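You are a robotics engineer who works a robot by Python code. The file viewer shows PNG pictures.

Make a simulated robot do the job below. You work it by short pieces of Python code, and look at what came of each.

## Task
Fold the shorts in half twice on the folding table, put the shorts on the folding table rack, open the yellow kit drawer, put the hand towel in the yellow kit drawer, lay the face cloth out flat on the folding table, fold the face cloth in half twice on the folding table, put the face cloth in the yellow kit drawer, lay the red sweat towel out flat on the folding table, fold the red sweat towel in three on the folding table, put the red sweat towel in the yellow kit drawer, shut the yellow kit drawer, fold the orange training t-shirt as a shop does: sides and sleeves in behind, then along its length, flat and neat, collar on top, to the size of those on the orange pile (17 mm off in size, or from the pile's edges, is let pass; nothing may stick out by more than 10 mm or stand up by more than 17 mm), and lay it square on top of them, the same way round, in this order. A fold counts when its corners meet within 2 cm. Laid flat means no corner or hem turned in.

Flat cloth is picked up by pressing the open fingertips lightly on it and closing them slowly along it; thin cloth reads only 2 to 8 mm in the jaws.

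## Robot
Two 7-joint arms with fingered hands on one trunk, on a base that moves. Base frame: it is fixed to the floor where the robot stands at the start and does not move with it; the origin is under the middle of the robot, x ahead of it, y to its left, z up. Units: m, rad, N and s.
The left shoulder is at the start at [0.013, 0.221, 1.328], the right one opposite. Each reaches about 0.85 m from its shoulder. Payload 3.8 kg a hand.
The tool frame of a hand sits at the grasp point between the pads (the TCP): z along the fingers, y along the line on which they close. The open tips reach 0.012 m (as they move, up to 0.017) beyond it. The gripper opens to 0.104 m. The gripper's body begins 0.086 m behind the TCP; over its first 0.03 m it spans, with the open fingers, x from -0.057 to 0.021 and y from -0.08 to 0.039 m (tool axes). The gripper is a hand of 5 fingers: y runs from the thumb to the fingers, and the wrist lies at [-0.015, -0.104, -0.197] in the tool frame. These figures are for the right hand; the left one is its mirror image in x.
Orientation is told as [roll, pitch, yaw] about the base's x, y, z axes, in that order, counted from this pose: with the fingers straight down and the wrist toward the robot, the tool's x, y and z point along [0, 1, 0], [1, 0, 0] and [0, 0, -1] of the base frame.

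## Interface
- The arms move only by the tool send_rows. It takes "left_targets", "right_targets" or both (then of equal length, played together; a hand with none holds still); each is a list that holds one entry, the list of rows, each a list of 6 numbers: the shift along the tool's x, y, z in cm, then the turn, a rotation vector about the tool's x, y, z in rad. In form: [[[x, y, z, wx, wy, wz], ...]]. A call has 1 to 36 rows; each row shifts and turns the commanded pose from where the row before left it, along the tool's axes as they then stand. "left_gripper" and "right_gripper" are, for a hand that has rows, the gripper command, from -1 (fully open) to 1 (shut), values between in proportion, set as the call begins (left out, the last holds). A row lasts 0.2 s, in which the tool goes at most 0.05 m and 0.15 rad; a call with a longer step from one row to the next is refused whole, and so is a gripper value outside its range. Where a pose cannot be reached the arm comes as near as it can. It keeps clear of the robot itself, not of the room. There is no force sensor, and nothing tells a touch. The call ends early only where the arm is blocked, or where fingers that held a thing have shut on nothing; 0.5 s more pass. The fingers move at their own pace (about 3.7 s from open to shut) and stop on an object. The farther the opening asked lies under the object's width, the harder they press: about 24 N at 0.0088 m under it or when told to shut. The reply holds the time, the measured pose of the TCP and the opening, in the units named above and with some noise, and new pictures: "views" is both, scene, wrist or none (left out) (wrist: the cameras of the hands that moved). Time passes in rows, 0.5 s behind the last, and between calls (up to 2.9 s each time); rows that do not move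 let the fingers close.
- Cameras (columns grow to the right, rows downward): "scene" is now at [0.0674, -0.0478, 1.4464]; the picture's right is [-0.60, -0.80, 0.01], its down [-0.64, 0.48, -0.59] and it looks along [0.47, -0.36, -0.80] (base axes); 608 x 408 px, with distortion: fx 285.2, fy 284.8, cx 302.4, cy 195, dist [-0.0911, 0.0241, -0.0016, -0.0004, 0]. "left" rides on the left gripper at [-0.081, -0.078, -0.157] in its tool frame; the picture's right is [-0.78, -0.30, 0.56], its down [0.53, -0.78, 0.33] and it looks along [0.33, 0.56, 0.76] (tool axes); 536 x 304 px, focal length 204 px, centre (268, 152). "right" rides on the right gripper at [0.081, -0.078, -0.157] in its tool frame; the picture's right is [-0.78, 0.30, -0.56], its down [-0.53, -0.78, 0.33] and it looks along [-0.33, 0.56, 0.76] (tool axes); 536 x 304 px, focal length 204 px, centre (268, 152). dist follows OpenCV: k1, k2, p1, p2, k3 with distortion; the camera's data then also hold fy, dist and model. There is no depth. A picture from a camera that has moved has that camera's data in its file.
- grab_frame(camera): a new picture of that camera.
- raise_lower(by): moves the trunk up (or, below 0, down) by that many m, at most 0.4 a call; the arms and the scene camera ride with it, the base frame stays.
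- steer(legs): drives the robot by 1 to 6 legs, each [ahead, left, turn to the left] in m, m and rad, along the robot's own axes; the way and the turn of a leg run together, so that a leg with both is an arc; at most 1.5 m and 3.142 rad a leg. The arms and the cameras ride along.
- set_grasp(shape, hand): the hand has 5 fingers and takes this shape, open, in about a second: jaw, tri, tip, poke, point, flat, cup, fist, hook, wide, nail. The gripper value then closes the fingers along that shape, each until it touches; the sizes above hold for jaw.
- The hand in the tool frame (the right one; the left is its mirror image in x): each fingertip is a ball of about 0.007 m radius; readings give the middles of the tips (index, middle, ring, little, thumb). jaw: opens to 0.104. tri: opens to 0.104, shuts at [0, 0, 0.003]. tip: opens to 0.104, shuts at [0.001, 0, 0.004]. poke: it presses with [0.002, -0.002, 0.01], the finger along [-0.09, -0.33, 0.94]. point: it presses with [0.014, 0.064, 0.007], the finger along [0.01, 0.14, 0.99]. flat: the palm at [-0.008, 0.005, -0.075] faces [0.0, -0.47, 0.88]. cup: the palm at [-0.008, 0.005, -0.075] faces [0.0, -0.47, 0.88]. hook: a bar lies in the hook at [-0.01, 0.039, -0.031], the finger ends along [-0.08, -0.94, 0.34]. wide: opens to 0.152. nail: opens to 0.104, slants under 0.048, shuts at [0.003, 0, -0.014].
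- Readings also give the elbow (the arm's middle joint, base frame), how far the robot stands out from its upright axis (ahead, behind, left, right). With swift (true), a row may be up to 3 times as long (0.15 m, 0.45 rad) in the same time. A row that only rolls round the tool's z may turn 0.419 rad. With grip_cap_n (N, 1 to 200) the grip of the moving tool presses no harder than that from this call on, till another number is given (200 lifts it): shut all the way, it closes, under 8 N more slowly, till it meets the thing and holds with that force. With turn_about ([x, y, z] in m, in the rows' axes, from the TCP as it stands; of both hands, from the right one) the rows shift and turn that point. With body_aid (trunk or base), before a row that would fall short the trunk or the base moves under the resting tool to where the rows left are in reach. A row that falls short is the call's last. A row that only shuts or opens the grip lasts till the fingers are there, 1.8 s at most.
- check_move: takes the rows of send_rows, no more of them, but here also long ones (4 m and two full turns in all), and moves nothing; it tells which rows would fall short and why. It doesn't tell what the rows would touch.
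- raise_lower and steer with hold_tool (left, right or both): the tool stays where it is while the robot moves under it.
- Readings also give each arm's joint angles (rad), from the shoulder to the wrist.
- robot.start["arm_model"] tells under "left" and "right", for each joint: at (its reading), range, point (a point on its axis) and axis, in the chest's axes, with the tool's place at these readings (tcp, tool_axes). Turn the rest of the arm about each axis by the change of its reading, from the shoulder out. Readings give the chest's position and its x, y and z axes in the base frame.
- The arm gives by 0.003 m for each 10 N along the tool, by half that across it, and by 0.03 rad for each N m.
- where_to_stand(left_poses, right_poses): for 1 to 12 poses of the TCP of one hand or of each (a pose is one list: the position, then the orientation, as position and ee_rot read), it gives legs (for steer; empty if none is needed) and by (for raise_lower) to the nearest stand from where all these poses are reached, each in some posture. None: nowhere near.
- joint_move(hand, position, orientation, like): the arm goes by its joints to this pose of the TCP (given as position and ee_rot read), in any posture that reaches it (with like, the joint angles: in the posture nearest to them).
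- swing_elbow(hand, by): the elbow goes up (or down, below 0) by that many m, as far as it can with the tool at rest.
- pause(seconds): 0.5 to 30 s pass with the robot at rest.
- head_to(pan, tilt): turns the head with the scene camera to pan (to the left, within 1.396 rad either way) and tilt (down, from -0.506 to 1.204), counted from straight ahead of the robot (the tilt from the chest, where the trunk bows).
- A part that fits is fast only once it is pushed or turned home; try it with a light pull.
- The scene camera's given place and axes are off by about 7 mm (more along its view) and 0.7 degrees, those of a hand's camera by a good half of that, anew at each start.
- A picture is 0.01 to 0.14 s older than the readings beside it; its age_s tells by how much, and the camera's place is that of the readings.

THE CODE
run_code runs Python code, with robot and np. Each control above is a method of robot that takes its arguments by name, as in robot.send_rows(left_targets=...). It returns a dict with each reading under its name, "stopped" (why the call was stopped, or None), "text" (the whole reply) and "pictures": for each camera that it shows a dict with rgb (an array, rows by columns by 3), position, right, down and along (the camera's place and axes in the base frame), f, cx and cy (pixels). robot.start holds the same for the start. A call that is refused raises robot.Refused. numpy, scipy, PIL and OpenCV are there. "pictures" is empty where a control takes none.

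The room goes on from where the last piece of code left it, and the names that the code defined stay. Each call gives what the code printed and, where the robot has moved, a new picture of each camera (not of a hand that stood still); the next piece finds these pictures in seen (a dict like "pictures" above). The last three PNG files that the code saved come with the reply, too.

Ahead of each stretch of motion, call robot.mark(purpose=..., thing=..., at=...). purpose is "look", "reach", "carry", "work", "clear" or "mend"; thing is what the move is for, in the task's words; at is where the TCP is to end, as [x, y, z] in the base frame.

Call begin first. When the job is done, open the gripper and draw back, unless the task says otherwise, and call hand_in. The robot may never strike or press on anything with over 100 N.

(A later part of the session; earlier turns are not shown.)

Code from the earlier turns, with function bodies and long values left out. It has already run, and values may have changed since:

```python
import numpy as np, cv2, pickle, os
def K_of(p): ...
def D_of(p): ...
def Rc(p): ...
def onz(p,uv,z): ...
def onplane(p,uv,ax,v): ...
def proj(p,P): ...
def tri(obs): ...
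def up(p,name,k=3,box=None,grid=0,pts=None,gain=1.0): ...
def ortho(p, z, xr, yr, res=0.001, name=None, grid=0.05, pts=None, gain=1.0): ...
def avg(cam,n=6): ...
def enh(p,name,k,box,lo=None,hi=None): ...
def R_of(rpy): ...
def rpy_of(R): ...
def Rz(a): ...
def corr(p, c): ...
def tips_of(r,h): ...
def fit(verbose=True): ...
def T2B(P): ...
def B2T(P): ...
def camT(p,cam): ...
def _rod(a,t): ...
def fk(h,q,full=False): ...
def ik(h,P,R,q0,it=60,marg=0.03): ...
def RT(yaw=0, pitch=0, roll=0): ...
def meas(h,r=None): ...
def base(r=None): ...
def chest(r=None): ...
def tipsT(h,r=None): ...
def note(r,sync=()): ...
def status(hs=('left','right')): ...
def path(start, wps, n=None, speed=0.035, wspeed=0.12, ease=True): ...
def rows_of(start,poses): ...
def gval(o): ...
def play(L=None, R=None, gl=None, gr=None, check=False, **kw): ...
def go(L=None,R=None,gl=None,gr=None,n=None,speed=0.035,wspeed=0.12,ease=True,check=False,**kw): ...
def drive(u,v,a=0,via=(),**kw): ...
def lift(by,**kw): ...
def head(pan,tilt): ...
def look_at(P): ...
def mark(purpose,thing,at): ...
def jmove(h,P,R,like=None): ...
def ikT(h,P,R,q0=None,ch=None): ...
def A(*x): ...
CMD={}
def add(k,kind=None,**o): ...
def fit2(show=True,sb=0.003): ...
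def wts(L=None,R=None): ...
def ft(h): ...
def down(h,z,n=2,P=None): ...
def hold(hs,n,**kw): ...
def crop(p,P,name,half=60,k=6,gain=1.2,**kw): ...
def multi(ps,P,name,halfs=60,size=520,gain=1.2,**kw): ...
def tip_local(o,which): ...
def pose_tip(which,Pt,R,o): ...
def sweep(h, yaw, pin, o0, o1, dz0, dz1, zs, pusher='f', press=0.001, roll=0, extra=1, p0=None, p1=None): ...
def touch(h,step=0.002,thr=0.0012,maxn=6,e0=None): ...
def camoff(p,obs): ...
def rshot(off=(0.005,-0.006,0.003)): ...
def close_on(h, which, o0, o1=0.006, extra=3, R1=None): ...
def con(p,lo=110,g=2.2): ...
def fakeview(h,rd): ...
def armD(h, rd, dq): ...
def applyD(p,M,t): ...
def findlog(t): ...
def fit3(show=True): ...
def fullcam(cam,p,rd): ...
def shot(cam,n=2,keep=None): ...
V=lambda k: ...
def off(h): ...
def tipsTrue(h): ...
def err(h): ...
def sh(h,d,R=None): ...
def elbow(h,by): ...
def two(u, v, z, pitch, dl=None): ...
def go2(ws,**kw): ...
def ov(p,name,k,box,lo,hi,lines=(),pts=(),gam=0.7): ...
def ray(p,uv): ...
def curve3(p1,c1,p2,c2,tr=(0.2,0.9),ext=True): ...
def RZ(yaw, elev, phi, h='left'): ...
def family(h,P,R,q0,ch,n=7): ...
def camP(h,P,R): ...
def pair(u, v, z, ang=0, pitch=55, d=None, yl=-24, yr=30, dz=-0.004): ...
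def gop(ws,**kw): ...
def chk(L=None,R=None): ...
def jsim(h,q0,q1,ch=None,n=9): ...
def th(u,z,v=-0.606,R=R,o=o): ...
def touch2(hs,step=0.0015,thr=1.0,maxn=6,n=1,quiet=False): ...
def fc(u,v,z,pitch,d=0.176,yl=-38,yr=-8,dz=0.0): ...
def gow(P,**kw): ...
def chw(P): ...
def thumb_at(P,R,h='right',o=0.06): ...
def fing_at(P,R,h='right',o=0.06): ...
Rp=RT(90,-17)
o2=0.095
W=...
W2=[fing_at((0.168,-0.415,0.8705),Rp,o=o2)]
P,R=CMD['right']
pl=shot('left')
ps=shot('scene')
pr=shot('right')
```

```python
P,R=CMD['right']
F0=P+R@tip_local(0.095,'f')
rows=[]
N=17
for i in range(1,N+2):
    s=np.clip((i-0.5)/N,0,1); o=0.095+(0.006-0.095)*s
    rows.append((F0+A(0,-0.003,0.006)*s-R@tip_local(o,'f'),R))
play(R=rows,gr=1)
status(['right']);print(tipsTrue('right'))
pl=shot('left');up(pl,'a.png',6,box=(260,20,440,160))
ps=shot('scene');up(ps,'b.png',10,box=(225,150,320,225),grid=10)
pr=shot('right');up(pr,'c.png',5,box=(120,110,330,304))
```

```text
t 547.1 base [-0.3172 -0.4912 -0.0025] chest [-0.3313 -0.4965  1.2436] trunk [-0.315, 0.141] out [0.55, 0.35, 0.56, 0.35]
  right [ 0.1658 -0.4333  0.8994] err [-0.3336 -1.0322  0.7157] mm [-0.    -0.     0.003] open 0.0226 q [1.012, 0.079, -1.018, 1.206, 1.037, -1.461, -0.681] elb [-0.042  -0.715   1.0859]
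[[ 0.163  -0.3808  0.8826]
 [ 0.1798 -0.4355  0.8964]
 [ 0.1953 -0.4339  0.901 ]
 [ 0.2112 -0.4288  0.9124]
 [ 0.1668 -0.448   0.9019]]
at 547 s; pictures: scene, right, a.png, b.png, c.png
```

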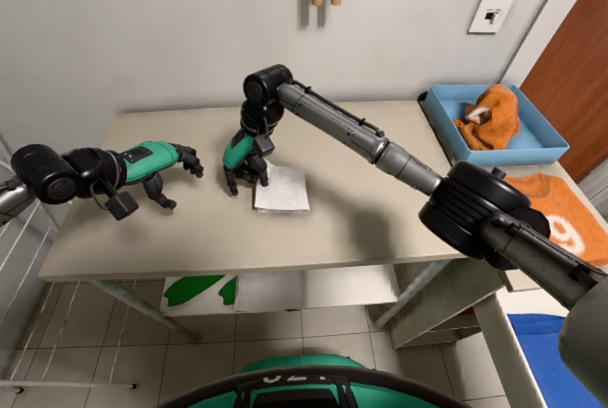

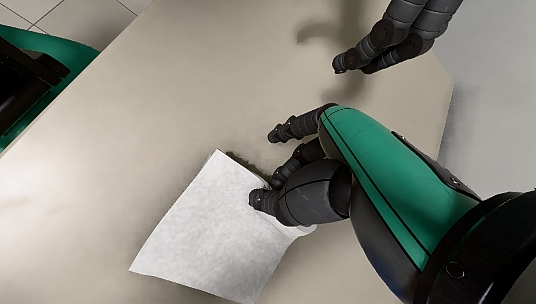

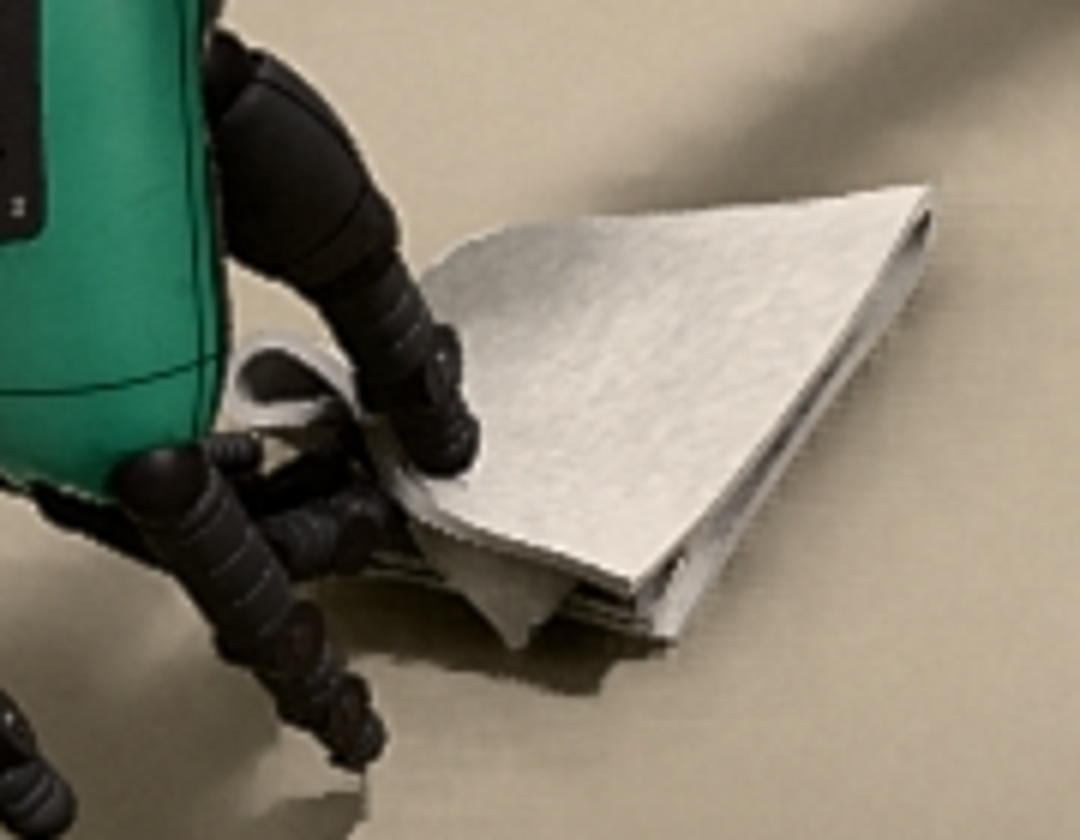

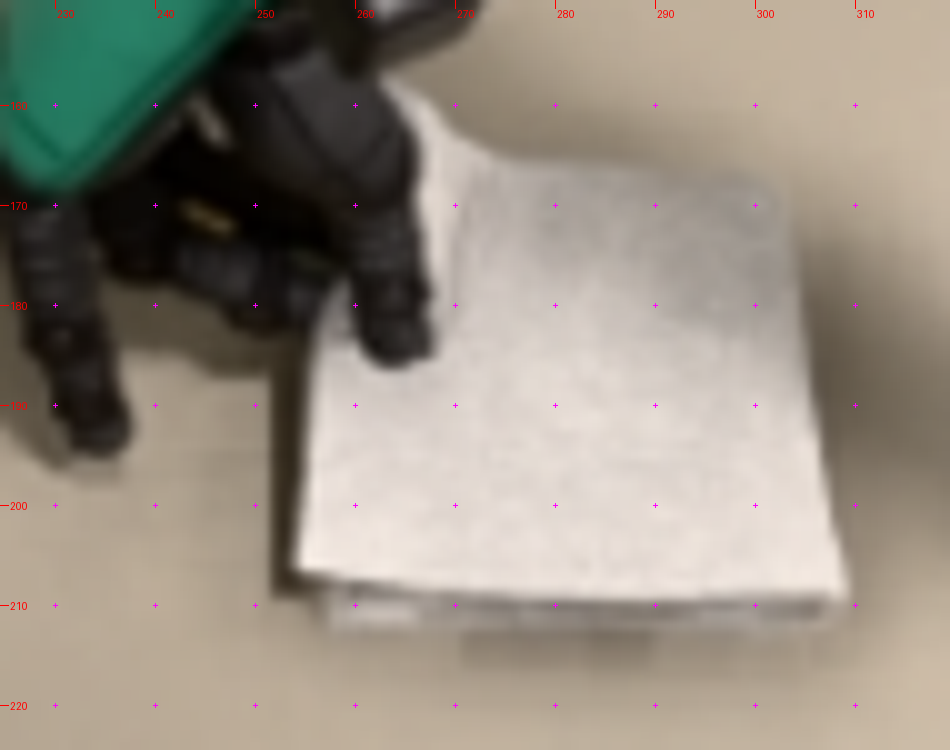

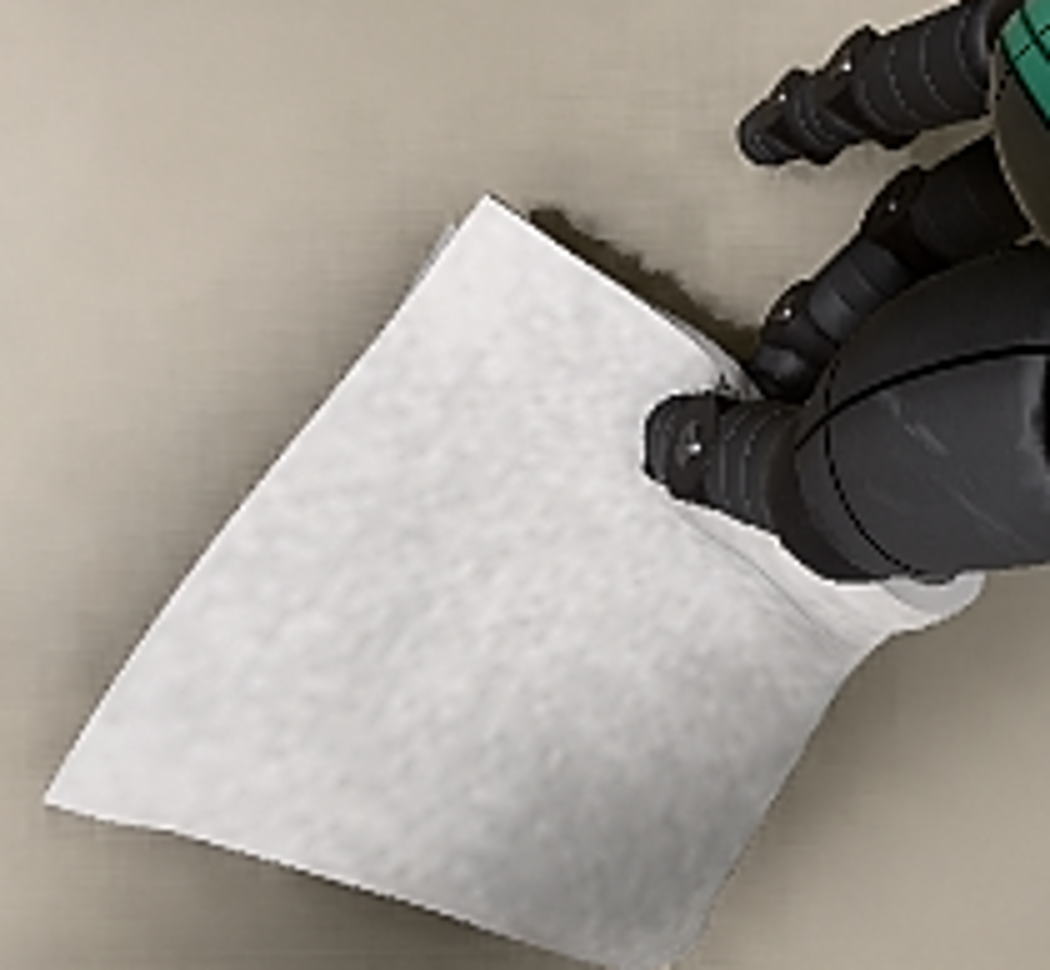

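```python
go(R=[(A(0.166,-0.445,0.925),RT(90,-12)),(A(0.166,-0.47,0.95),RT(90,-6))],n=5)
status(['right']);print(tipsTrue('right'))
pl=shot('left');up(pl,'a.png',6,box=(260,0,440,140))
ps=shot('scene');up(ps,'b.png',10,box=(225,140,320,225),grid=10)
pr=shot('right');up(pr,'c.png',5,box=(120,110,330,304))
```

```text
STOPPED: stopped in row 5 (right hand): the held thing left the tool; the commanded pose is now the measured one
REPLY: ['stopped in row 5 (right hand): the held thing left the tool; the commanded pose is now the measured one']
Traceback (most recent call last):
  File "code189", line 1, in <module>
    go(R=[(A(0.166,-0.445,0.925),RT(90,-12)),(A(0.166,-0.47,0.95),RT(90,-6))],n=5)
    ~~^^^^^^^^^^^^^^^^^^^^^^^^^^^^^^^^^^^^^^^^^^^^^^^^^^^^^^^^^^^^^^^^^^^^^^^^^^^^
RuntimeError: stopped: stopped in row 5 (right hand): the held thing left the tool; the commanded pose is now the measured one
at 549 s; pictures: scene, right
```

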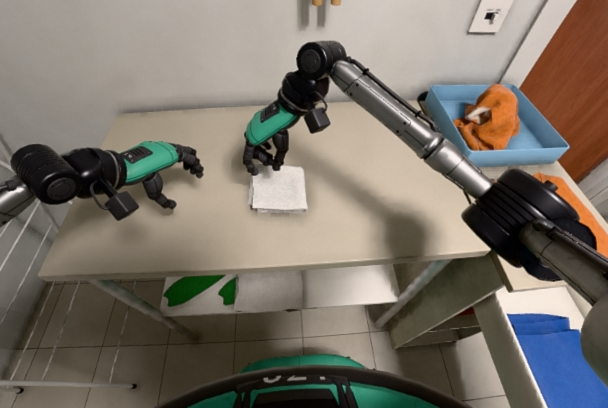

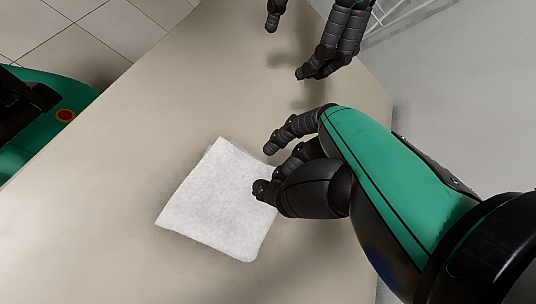

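```python
status(['right']);print(tipsTrue('right'),CMD['right'][0])
pl=shot('left');up(pl,'a.png',7,box=(280,30,430,160),grid=10)
ps=shot('scene');up(ps,'b.png',11,box=(235,150,320,225),grid=10)
pr=shot('right');up(pr,'c.png',7,box=(145,125,295,275),grid=10)
```

```text
t 548.8 base [-0.3172 -0.4912 -0.0025] chest [-0.3315 -0.4967  1.2436] trunk [-0.315, 0.142] out [0.55, 0.35, 0.56, 0.36]
  right [ 0.1657 -0.4721  0.9504] err [0. 0. 0.] mm [0. 0. 0.] open 0.0128 q [0.958, 0.272, -0.873, 1.445, 1.196, -1.461, -0.716] elb [-0.0544 -0.7748  1.0792]
[[ 0.1623 -0.431   0.9442]
 [ 0.1792 -0.472   0.9488]
 [ 0.1946 -0.4602  0.9521]
 [ 0.2103 -0.4596  0.9641]
 [ 0.1655 -0.4726  0.9502]] [ 0.1657 -0.4721  0.9504]
at 550 s; pictures: a.png, b.png, c.png
```

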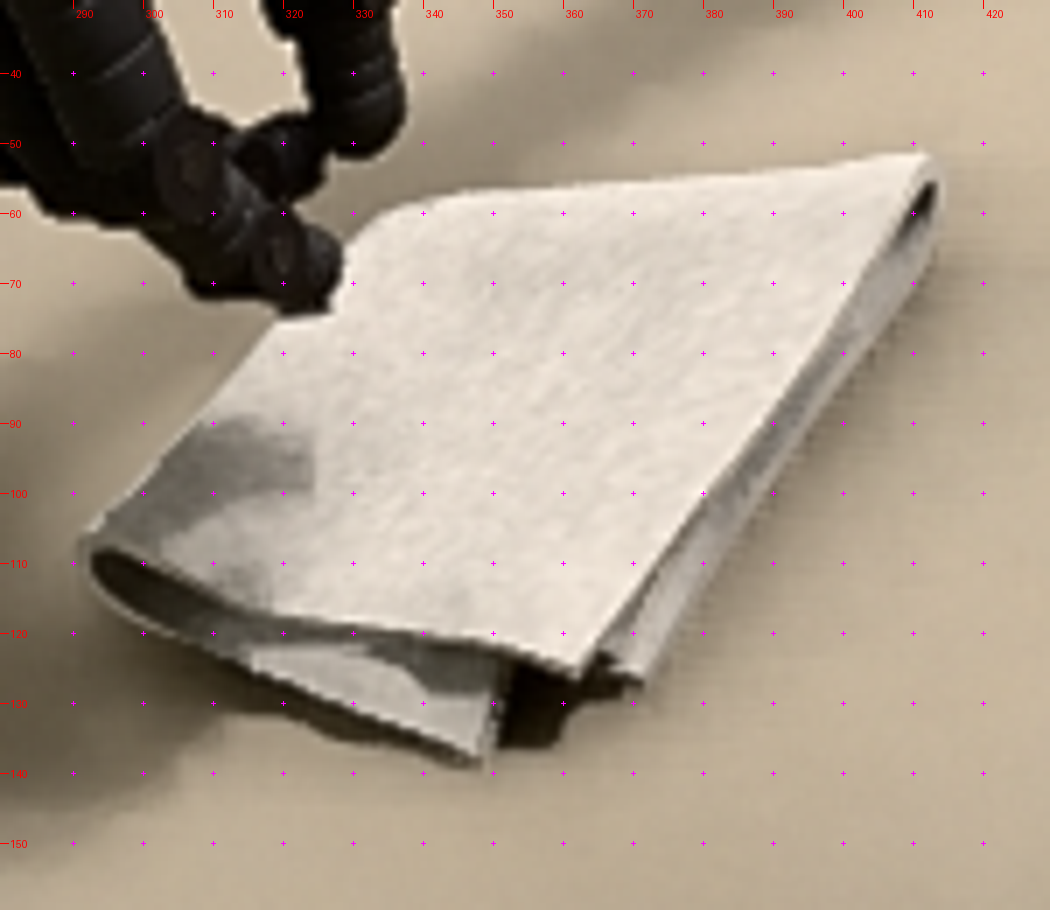

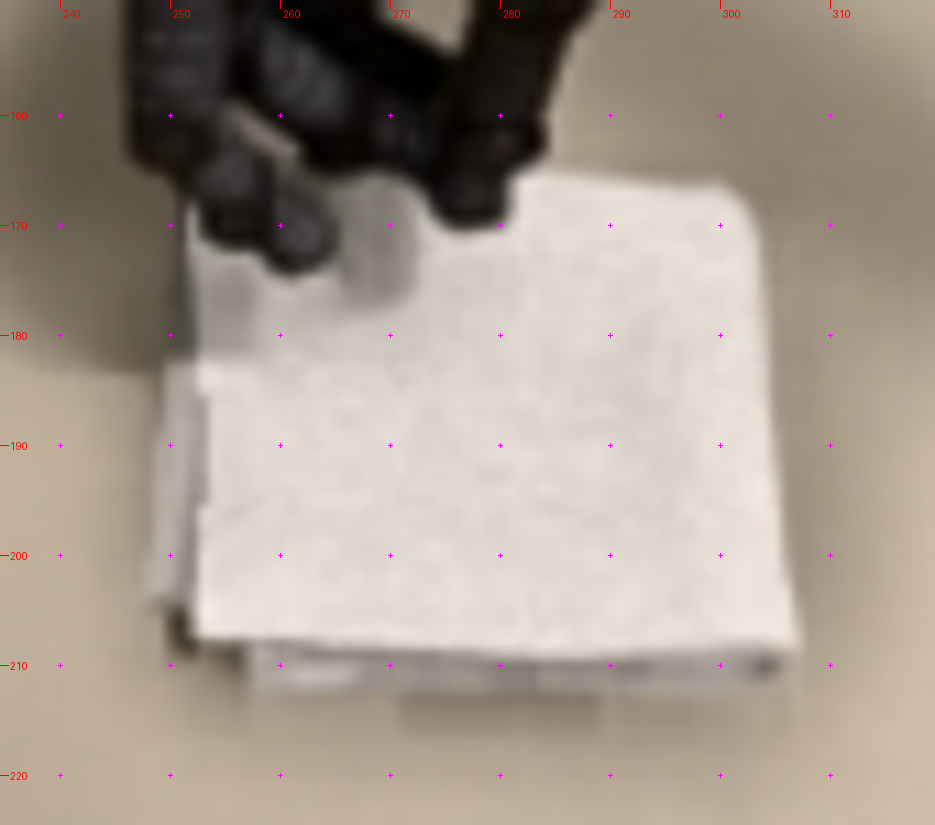

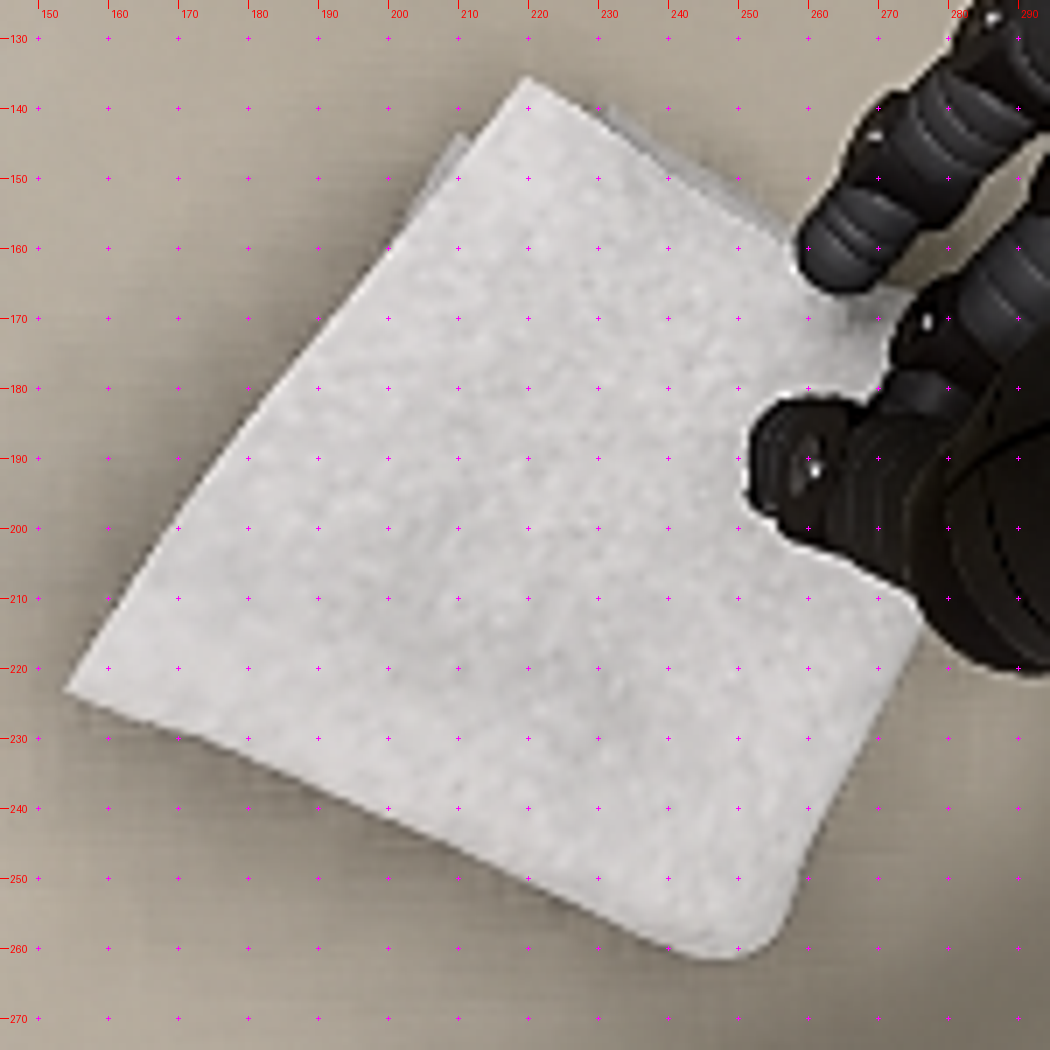

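```python
print('c3',tri([(pl,(348.5,139)),(ps,(248,204.3)),(pr,(231.5,139.5))]))
print('c4',tri([(pl,(362,126)),(ps,(252.5,207.3)),(pr,(219.5,135.5))]))
print('c1',tri([(pl,(371,127.5)),(ps,(257.3,212)),(pr,(210,143.5))]))
print('fold near',tri([(pl,(412,52)),(ps,(307,208)),(pr,(154,223))]))
def onv(p,uv,v):
    a=onz(p,uv,0.86);b=onz(p,uv,0.90);t=(v-a[1])/(b[1]-a[1]);return a+t*(b-a)
for uv in [(292,112),(296,117),(303,121),(315,126),(330,132.5),(347,139.5)]: print('under',uv,onv(pl,uv,-0.412))
for uv in [(292,106),(305,112),(316,117),(335,119),(355,123)]: print('top',uv,onv(pl,uv,-0.420))
for uv in [(249.5,184),(249,195),(251.5,170),(252.5,185),(253,195)]: print(onz(ps,uv,0.875))
print(tipsT('left')-meas('left')[0])
```

```text
c3 (array([ 0.1417, -0.4068,  0.8629]), [array([-0.7, -1.3]), array([-0.9,  0.8]), array([-0.3,  0.9])])
c4 (array([ 0.1232, -0.4196,  0.879 ]), [array([-0.1, -0.9]), array([-0.9,  0.4]), array([-0.2,  0.9])])
c1 (array([ 0.1207, -0.4282,  0.8639]), [array([ 0.1, -0.8]), array([-0.6,  0.5]), array([0.2, 0.7])])
fold near (array([ 0.1144, -0.5329,  0.8789]), [array([ 1.5, -0.8]), array([-0.4,  0.3]), array([1.8, 0.8])])
under (292, 112) [ 0.2293 -0.412   0.8941]
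under (296, 117) [ 0.2303 -0.412   0.8808]
under (303, 121) [ 0.2206 -0.412   0.8725]
under (315, 126) [ 0.2004 -0.412   0.8646]
under (330, 132.5) [ 0.1774 -0.412   0.8548]
under (347, 139.5) [ 0.1528 -0.412   0.8456]
top (292, 106) [ 0.2324 -0.42    0.898 ]
top (305, 112) [ 0.2123 -0.42    0.8868]
top (316, 117) [ 0.1959 -0.42    0.8779]
top (335, 119) [ 0.1607 -0.42    0.8817]
top (355, 123) [ 0.132  -0.42    0.8805]
[ 0.19   -0.4117  0.875 ]
[ 0.1595 -0.412   0.875 ]
[ 0.2313 -0.4144  0.875 ]
[ 0.1867 -0.4185  0.875 ]
[ 0.1589 -0.4206  0.875 ]
[[ 0.0267 -0.0271  0.004 ]
 [ 0.0358 -0.0114  0.0039]
 [ 0.046   0.0011  0.0071]
 [ 0.0536  0.0143  0.0201]
 [-0.0299  0.0204 -0.01  ]]
at 550 s; pictures: none, as the robot has not moved
```

```python
RL=RT(-70,48);oL=0.03
th=lambda P,R=RL: thumb_at(P,R,'left',oL)
Wl=[th((0.20,-0.33,0.94),RT(-55,30)),th((0.243,-0.40,0.89)),th((0.243,-0.412,0.8685))]
W2=[th((0.226,-0.421,0.868)),th((0.205,-0.421,0.877)),th((0.178,-0.424,0.882)),th((0.168,-0.436,0.882))]
Wr=[(A(0.16,-0.57,0.97),RT(85,5)),(A(0.16,-0.655,0.95),RT(80,12))]
if chk(L=Wl+W2+[th((0.168,-0.53,0.97))],R=Wr+[Wr[-1]]*6):
    mark('mend','face cloth',Wl[-1][0])
    go(L=Wl,R=Wr,gl=gval(oL),gr=gval(0.05),n=13)
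    status();print(tipsTrue('left'))
    pl=shot('left');up(pl,'a.png',4,box=(170,70,420,304))
    ps=shot('scene');up(ps,'b.png',8,box=(200,135,320,225),grid=10)
    pr=shot('right');up(pr,'c.png',4,box=(130,20,380,220))
```

```text
every row is in reach
t 553.1 base [-0.3172 -0.4912 -0.0025] chest [-0.3314 -0.4966  1.2436] trunk [-0.315, 0.142] out [0.62, 0.35, 0.38, 0.48]
  left [ 0.248  -0.4251  0.8884] err [ 0.1924  0.4334 -0.2848] mm [0.005 0.004 0.004] open 0.027 q [0.559, 0.351, -0.393, 1.045, 2.019, -1.073, -1.662] elb [-0.1337 -0.1857  1.0109]
  right [ 0.1604 -0.6547  0.9502] err [0.3645 0.345  0.2   ] mm [-0.005  0.003 -0.002] open 0.049 q [0.574, 0.726, -0.445, 1.653, 1.566, -1.34, -0.984] elb [-0.1555 -0.9025  1.0581]
[[ 0.2483 -0.4432  0.8998]
 [ 0.2633 -0.4374  0.8998]
 [ 0.2778 -0.4299  0.9023]
 [ 0.2909 -0.4173  0.9128]
 [ 0.2427 -0.4134  0.8674]]
at 553 s; pictures: scene, right, left, a.png, b.png, c.png
```

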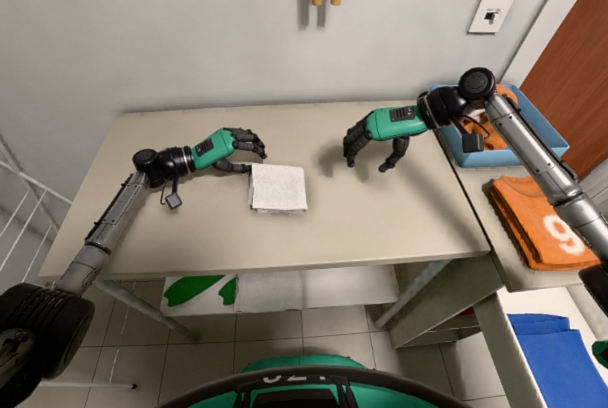

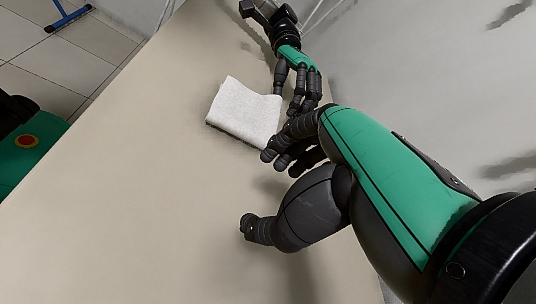

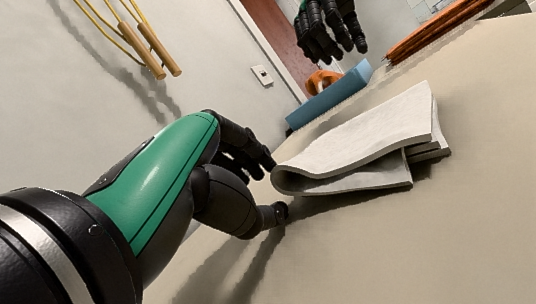

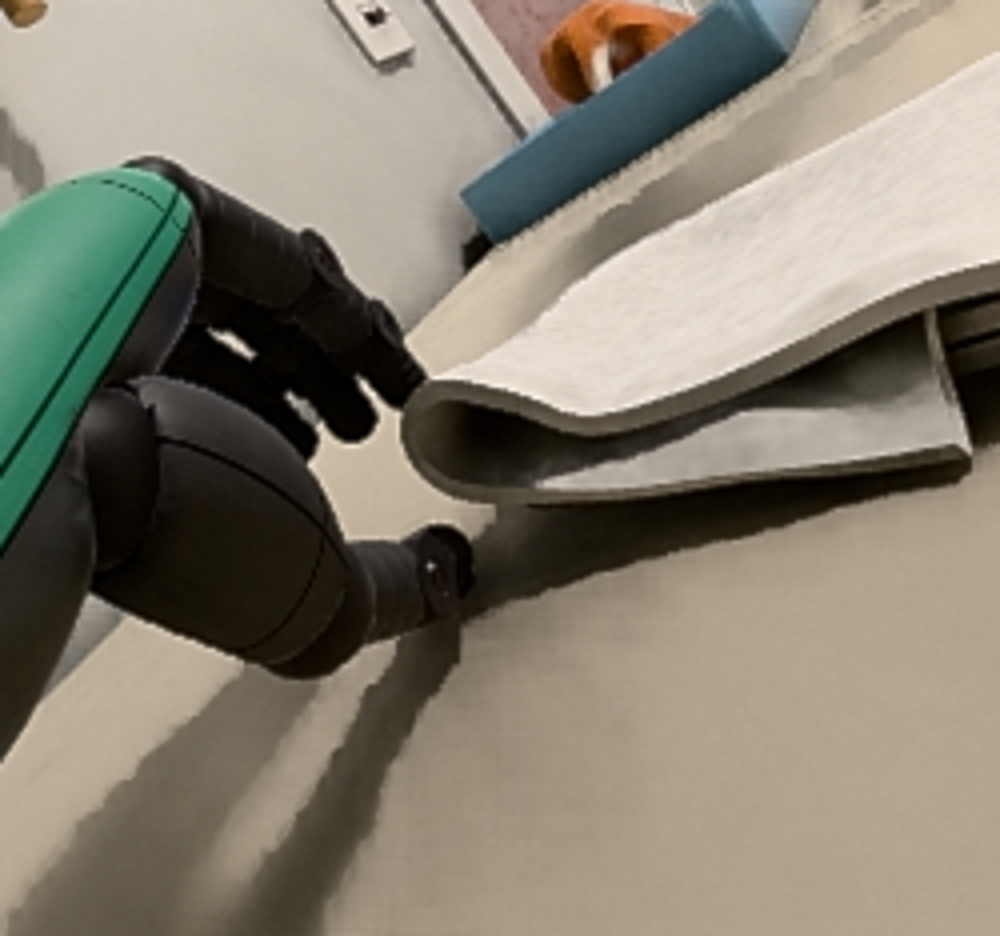

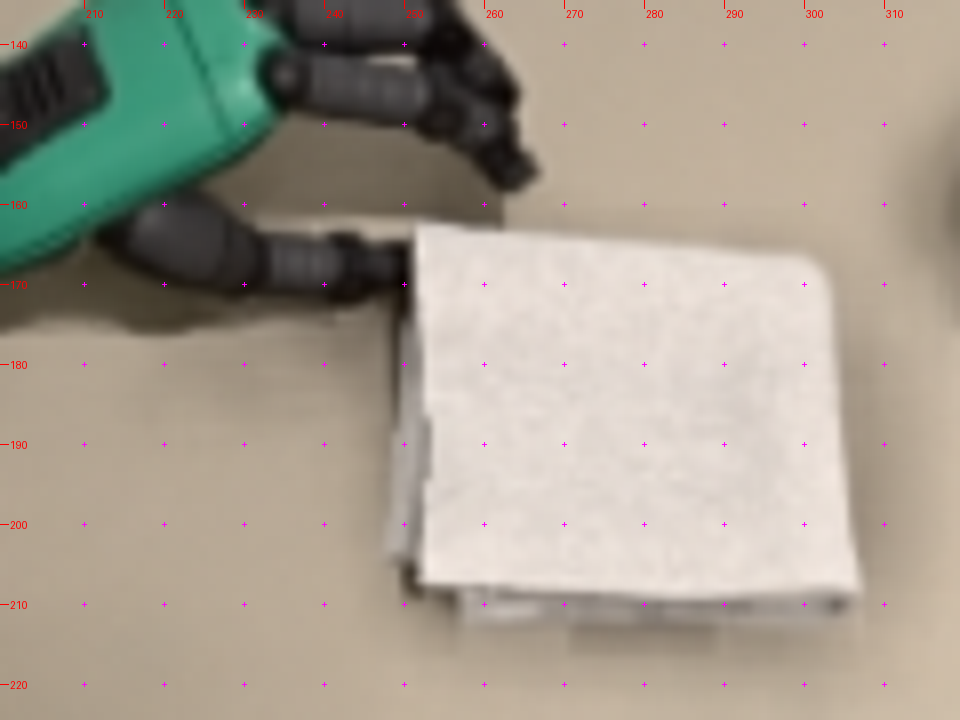

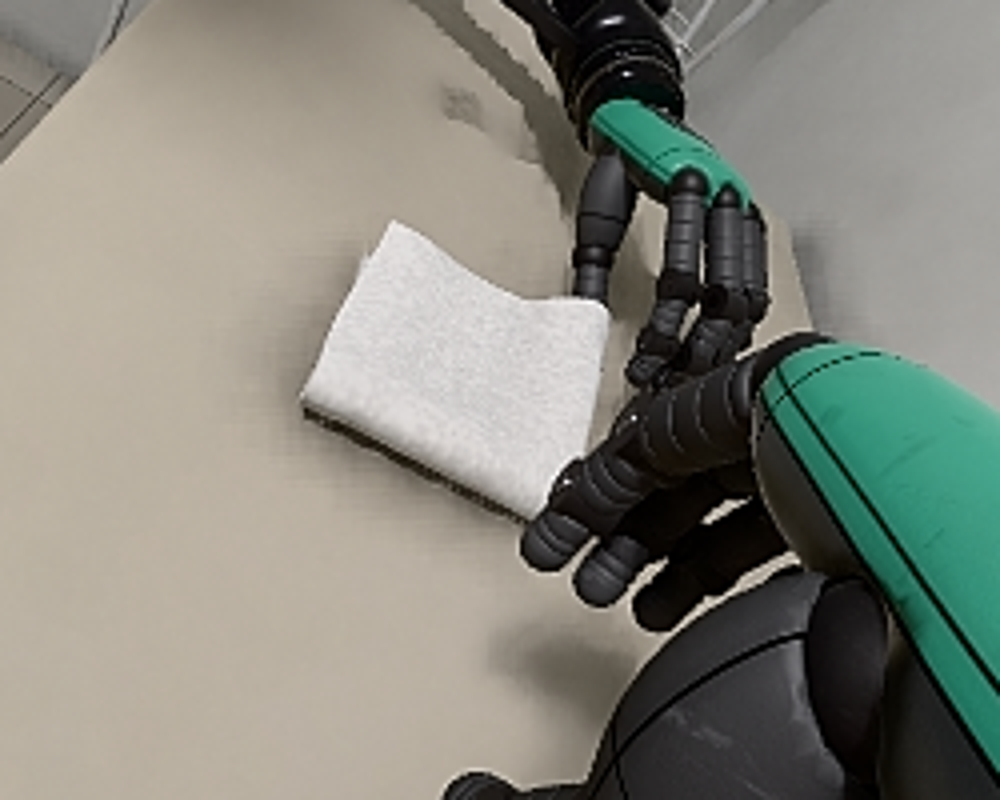

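```python
W2=[th((0.236,-0.418,0.873)),th((0.224,-0.421,0.880)),th((0.20,-0.422,0.881)),th((0.168,-0.424,0.881)),th((0.165,-0.431,0.882))]
go(L=W2,n=9)
status(['left']);print(tipsTrue('left'))
pl=shot('left');up(pl,'a.png',4,box=(170,40,440,280))
ps=shot('scene');up(ps,'b.png',8,box=(200,135,320,225),grid=10)
pr=shot('right');up(pr,'c.png',6,box=(180,40,330,170))
```

```text
t 555.3 base [-0.3172 -0.4912 -0.0025] chest [-0.3312 -0.4965  1.2431] trunk [-0.315, 0.142] out [0.54, 0.35, 0.42, 0.48]
  left [ 0.1707 -0.4438  0.9039] err [0.2666 0.1735 0.8023] mm [-0.003  0.005  0.005] open 0.027 q [0.278, 0.48, -0.386, 1.506, 2.004, -0.913, -1.524] elb [-0.2066 -0.1498  0.9902]
[[ 0.171  -0.462   0.9156]
 [ 0.1861 -0.4562  0.9155]
 [ 0.2006 -0.4487  0.9179]
 [ 0.2137 -0.436   0.9283]
 [ 0.1655 -0.4325  0.883 ]]
at 555 s; pictures: scene, left, a.png, b.png, c.png
```

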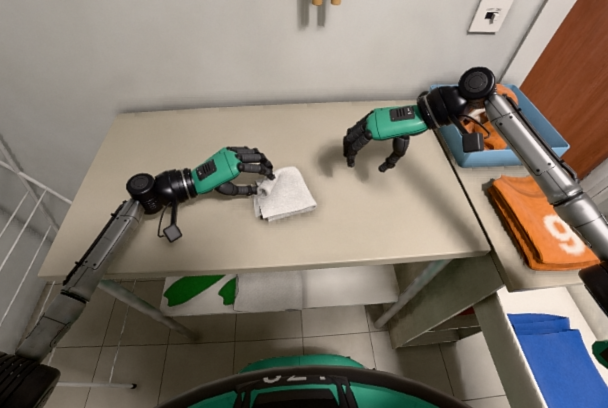

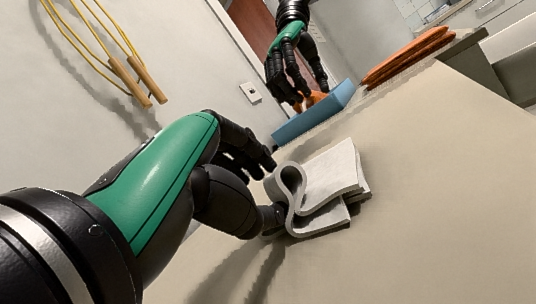

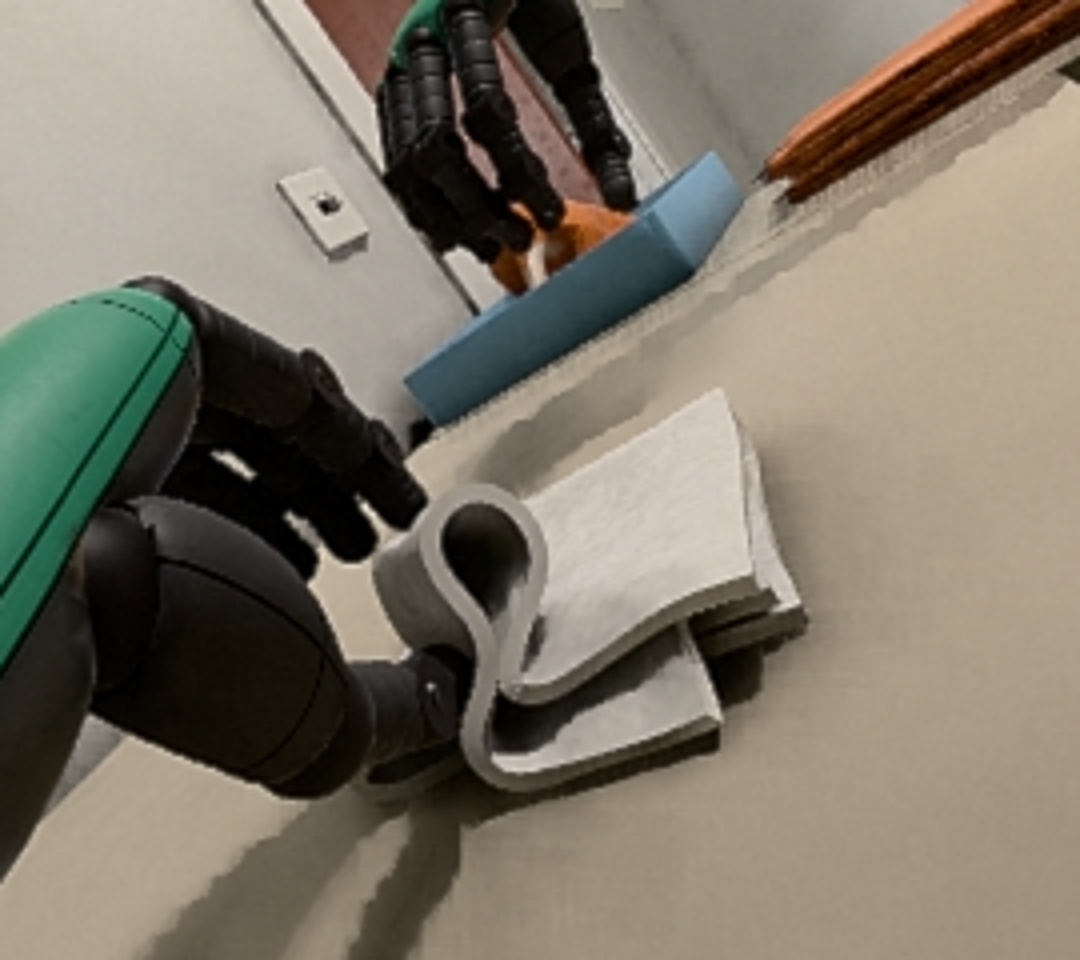

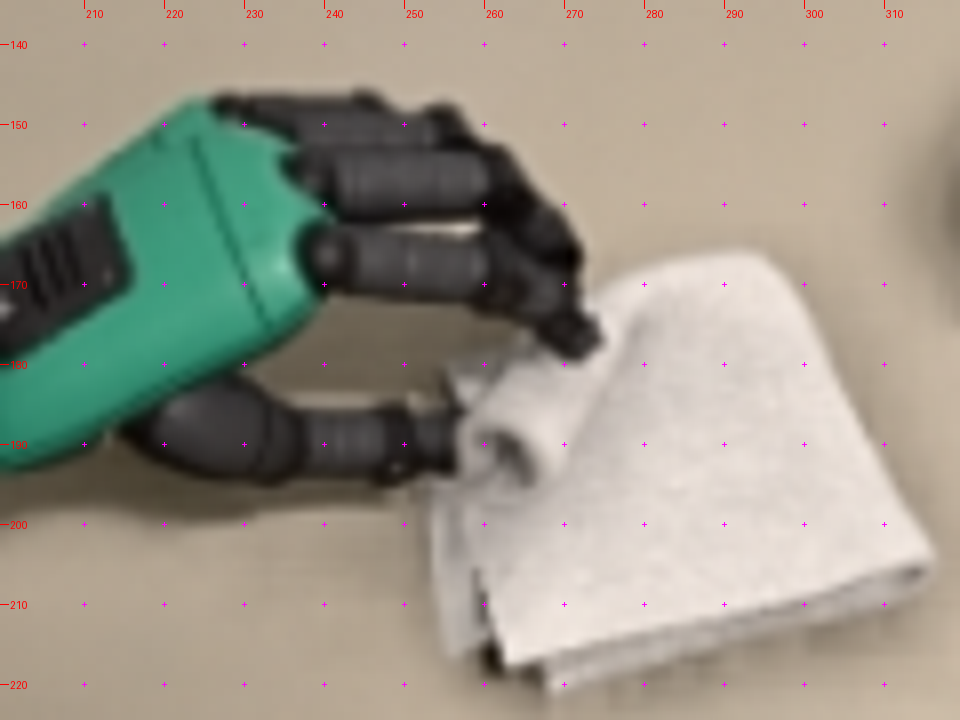

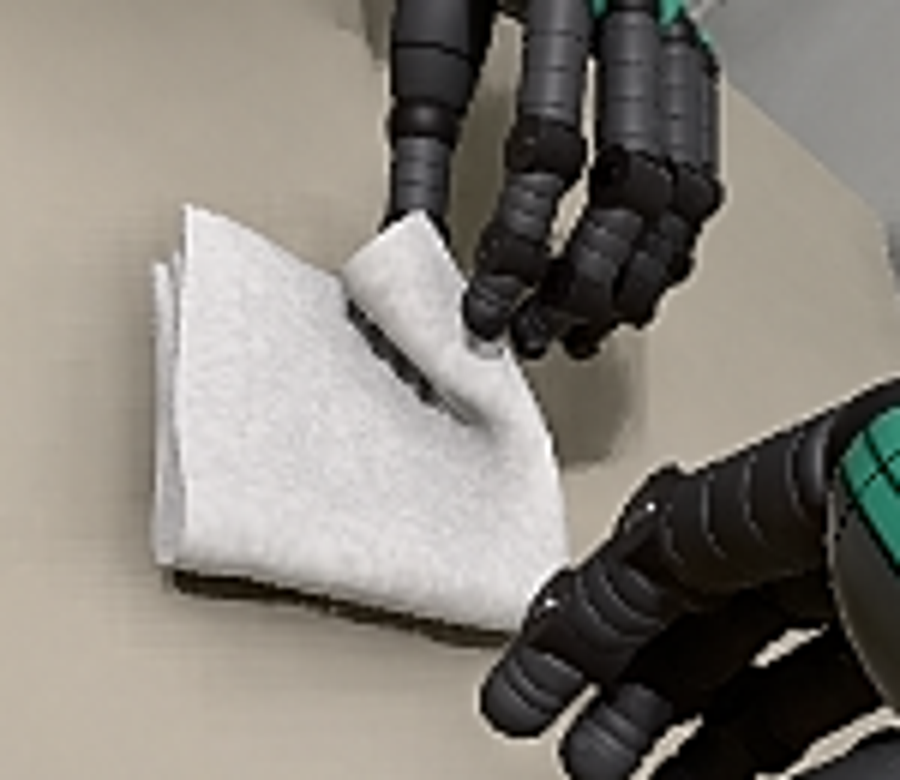

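```python
go(L=[th((0.178,-0.431,0.892)),th((0.192,-0.431,0.900))],n=5)
status(['left']);print(tipsTrue('left'))
pl=shot('left');up(pl,'a.png',4,box=(170,60,440,300))
ps=shot('scene');up(ps,'b.png',8,box=(200,135,325,230),grid=10)
pr=shot('right');up(pr,'c.png',6,box=(180,40,330,170))
```

```text
t 556.8 base [-0.3172 -0.4912 -0.0025] chest [-0.3313 -0.4965  1.2431] trunk [-0.315, 0.142] out [0.57, 0.35, 0.41, 0.48]
  left [ 0.1978 -0.4445  0.9213] err [ 0.4297 -0.6146  0.327 ] mm [-0.005  0.005  0.003] open 0.027 q [0.375, 0.457, -0.396, 1.436, 1.99, -0.935, -1.487] elb [-0.1815 -0.1572  0.9961]
[[ 0.1982 -0.4626  0.9329]
 [ 0.2132 -0.4568  0.9329]
 [ 0.2277 -0.4493  0.9353]
 [ 0.2408 -0.4366  0.9457]
 [ 0.1927 -0.4331  0.9003]]
at 557 s; pictures: scene, left, a.png, b.png, c.png
```

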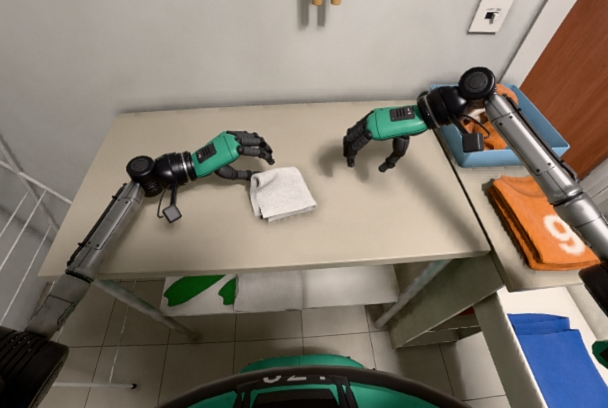

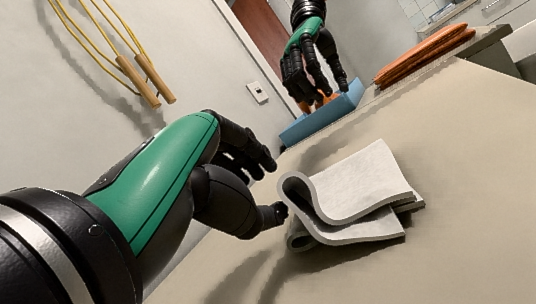

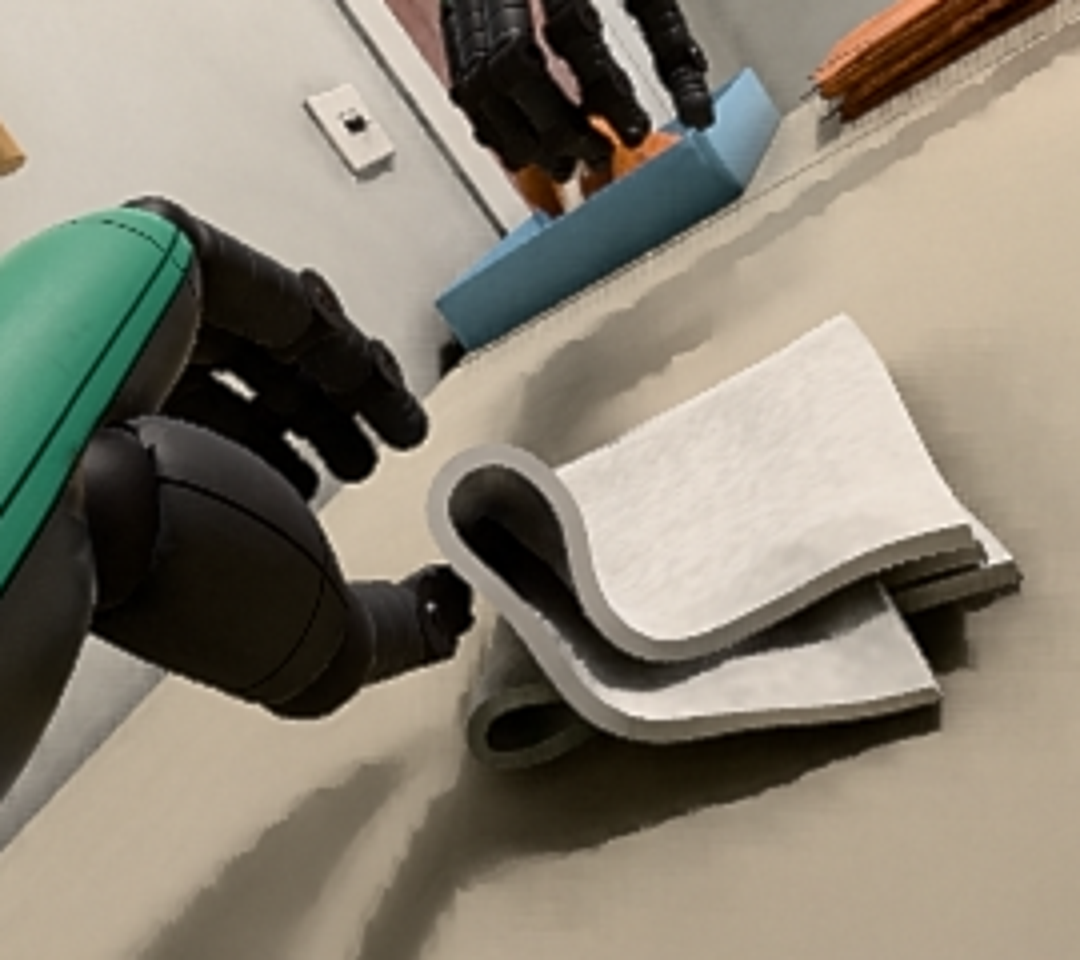

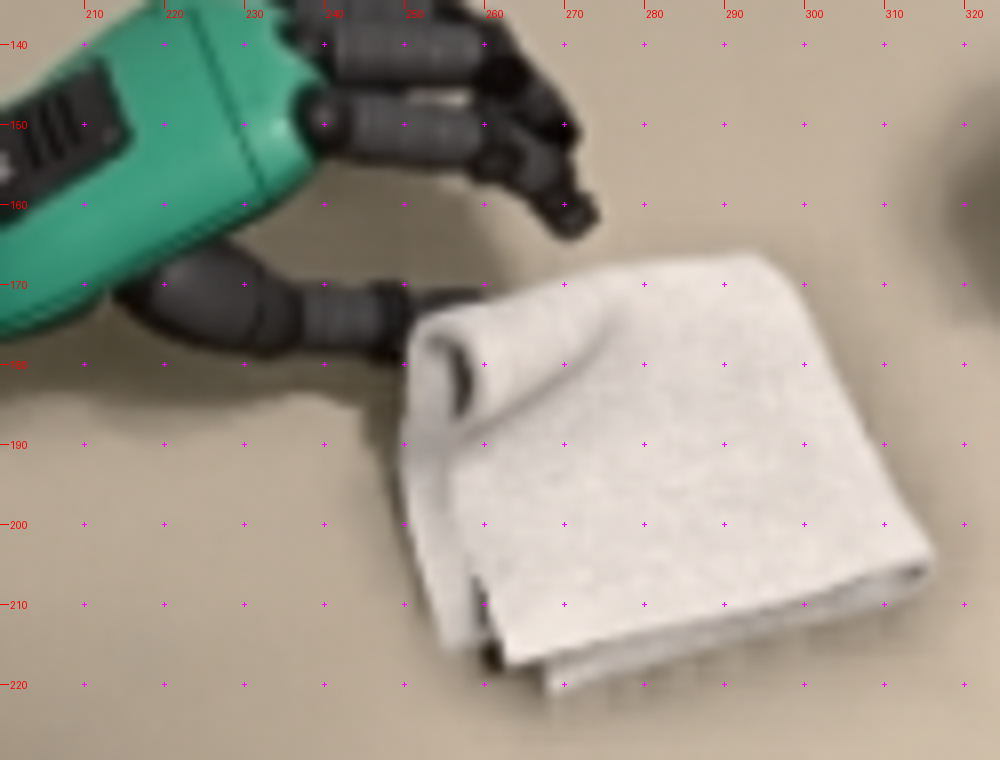

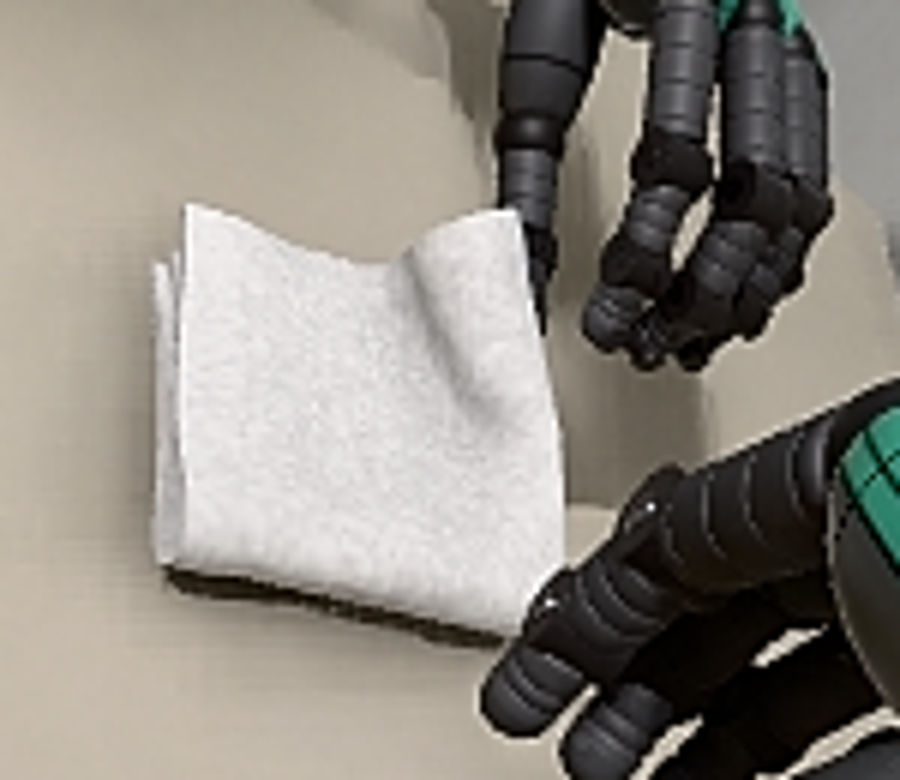

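```python
go(L=[th((0.203,-0.424,0.888)),th((0.20,-0.385,0.878)),th((0.16,-0.378,0.874)),th((0.138,-0.388,0.870))],n=9)
status(['left']);print(tipsTrue('left'))
pl=shot('left');up(pl,'a.png',4,box=(170,50,440,290),grid=20)
ps=shot('scene');up(ps,'b.png',8,box=(200,145,325,240),grid=10)
pr=shot('right');up(pr,'c.png',6,box=(180,40,330,170),grid=10)
```

```text
t 558.9 base [-0.3172 -0.4912 -0.0025] chest [-0.3314 -0.4965  1.2435] trunk [-0.315, 0.142] out [0.54, 0.35, 0.44, 0.48]
  left [ 0.1427 -0.4016  0.8918] err [-0.5001 -0.7191  0.7703] mm [-0.005  0.005  0.005] open 0.027 q [0.155, 0.55, -0.293, 1.557, 2.07, -0.974, -1.587] elb [-0.2377 -0.1304  0.9921]
[[ 0.143  -0.4198  0.9036]
 [ 0.1581 -0.414   0.9035]
 [ 0.1726 -0.4064  0.9059]
 [ 0.1856 -0.3937  0.9163]
 [ 0.1375 -0.3903  0.8709]]
at 559 s; pictures: scene, left, a.png, b.png, c.png
```

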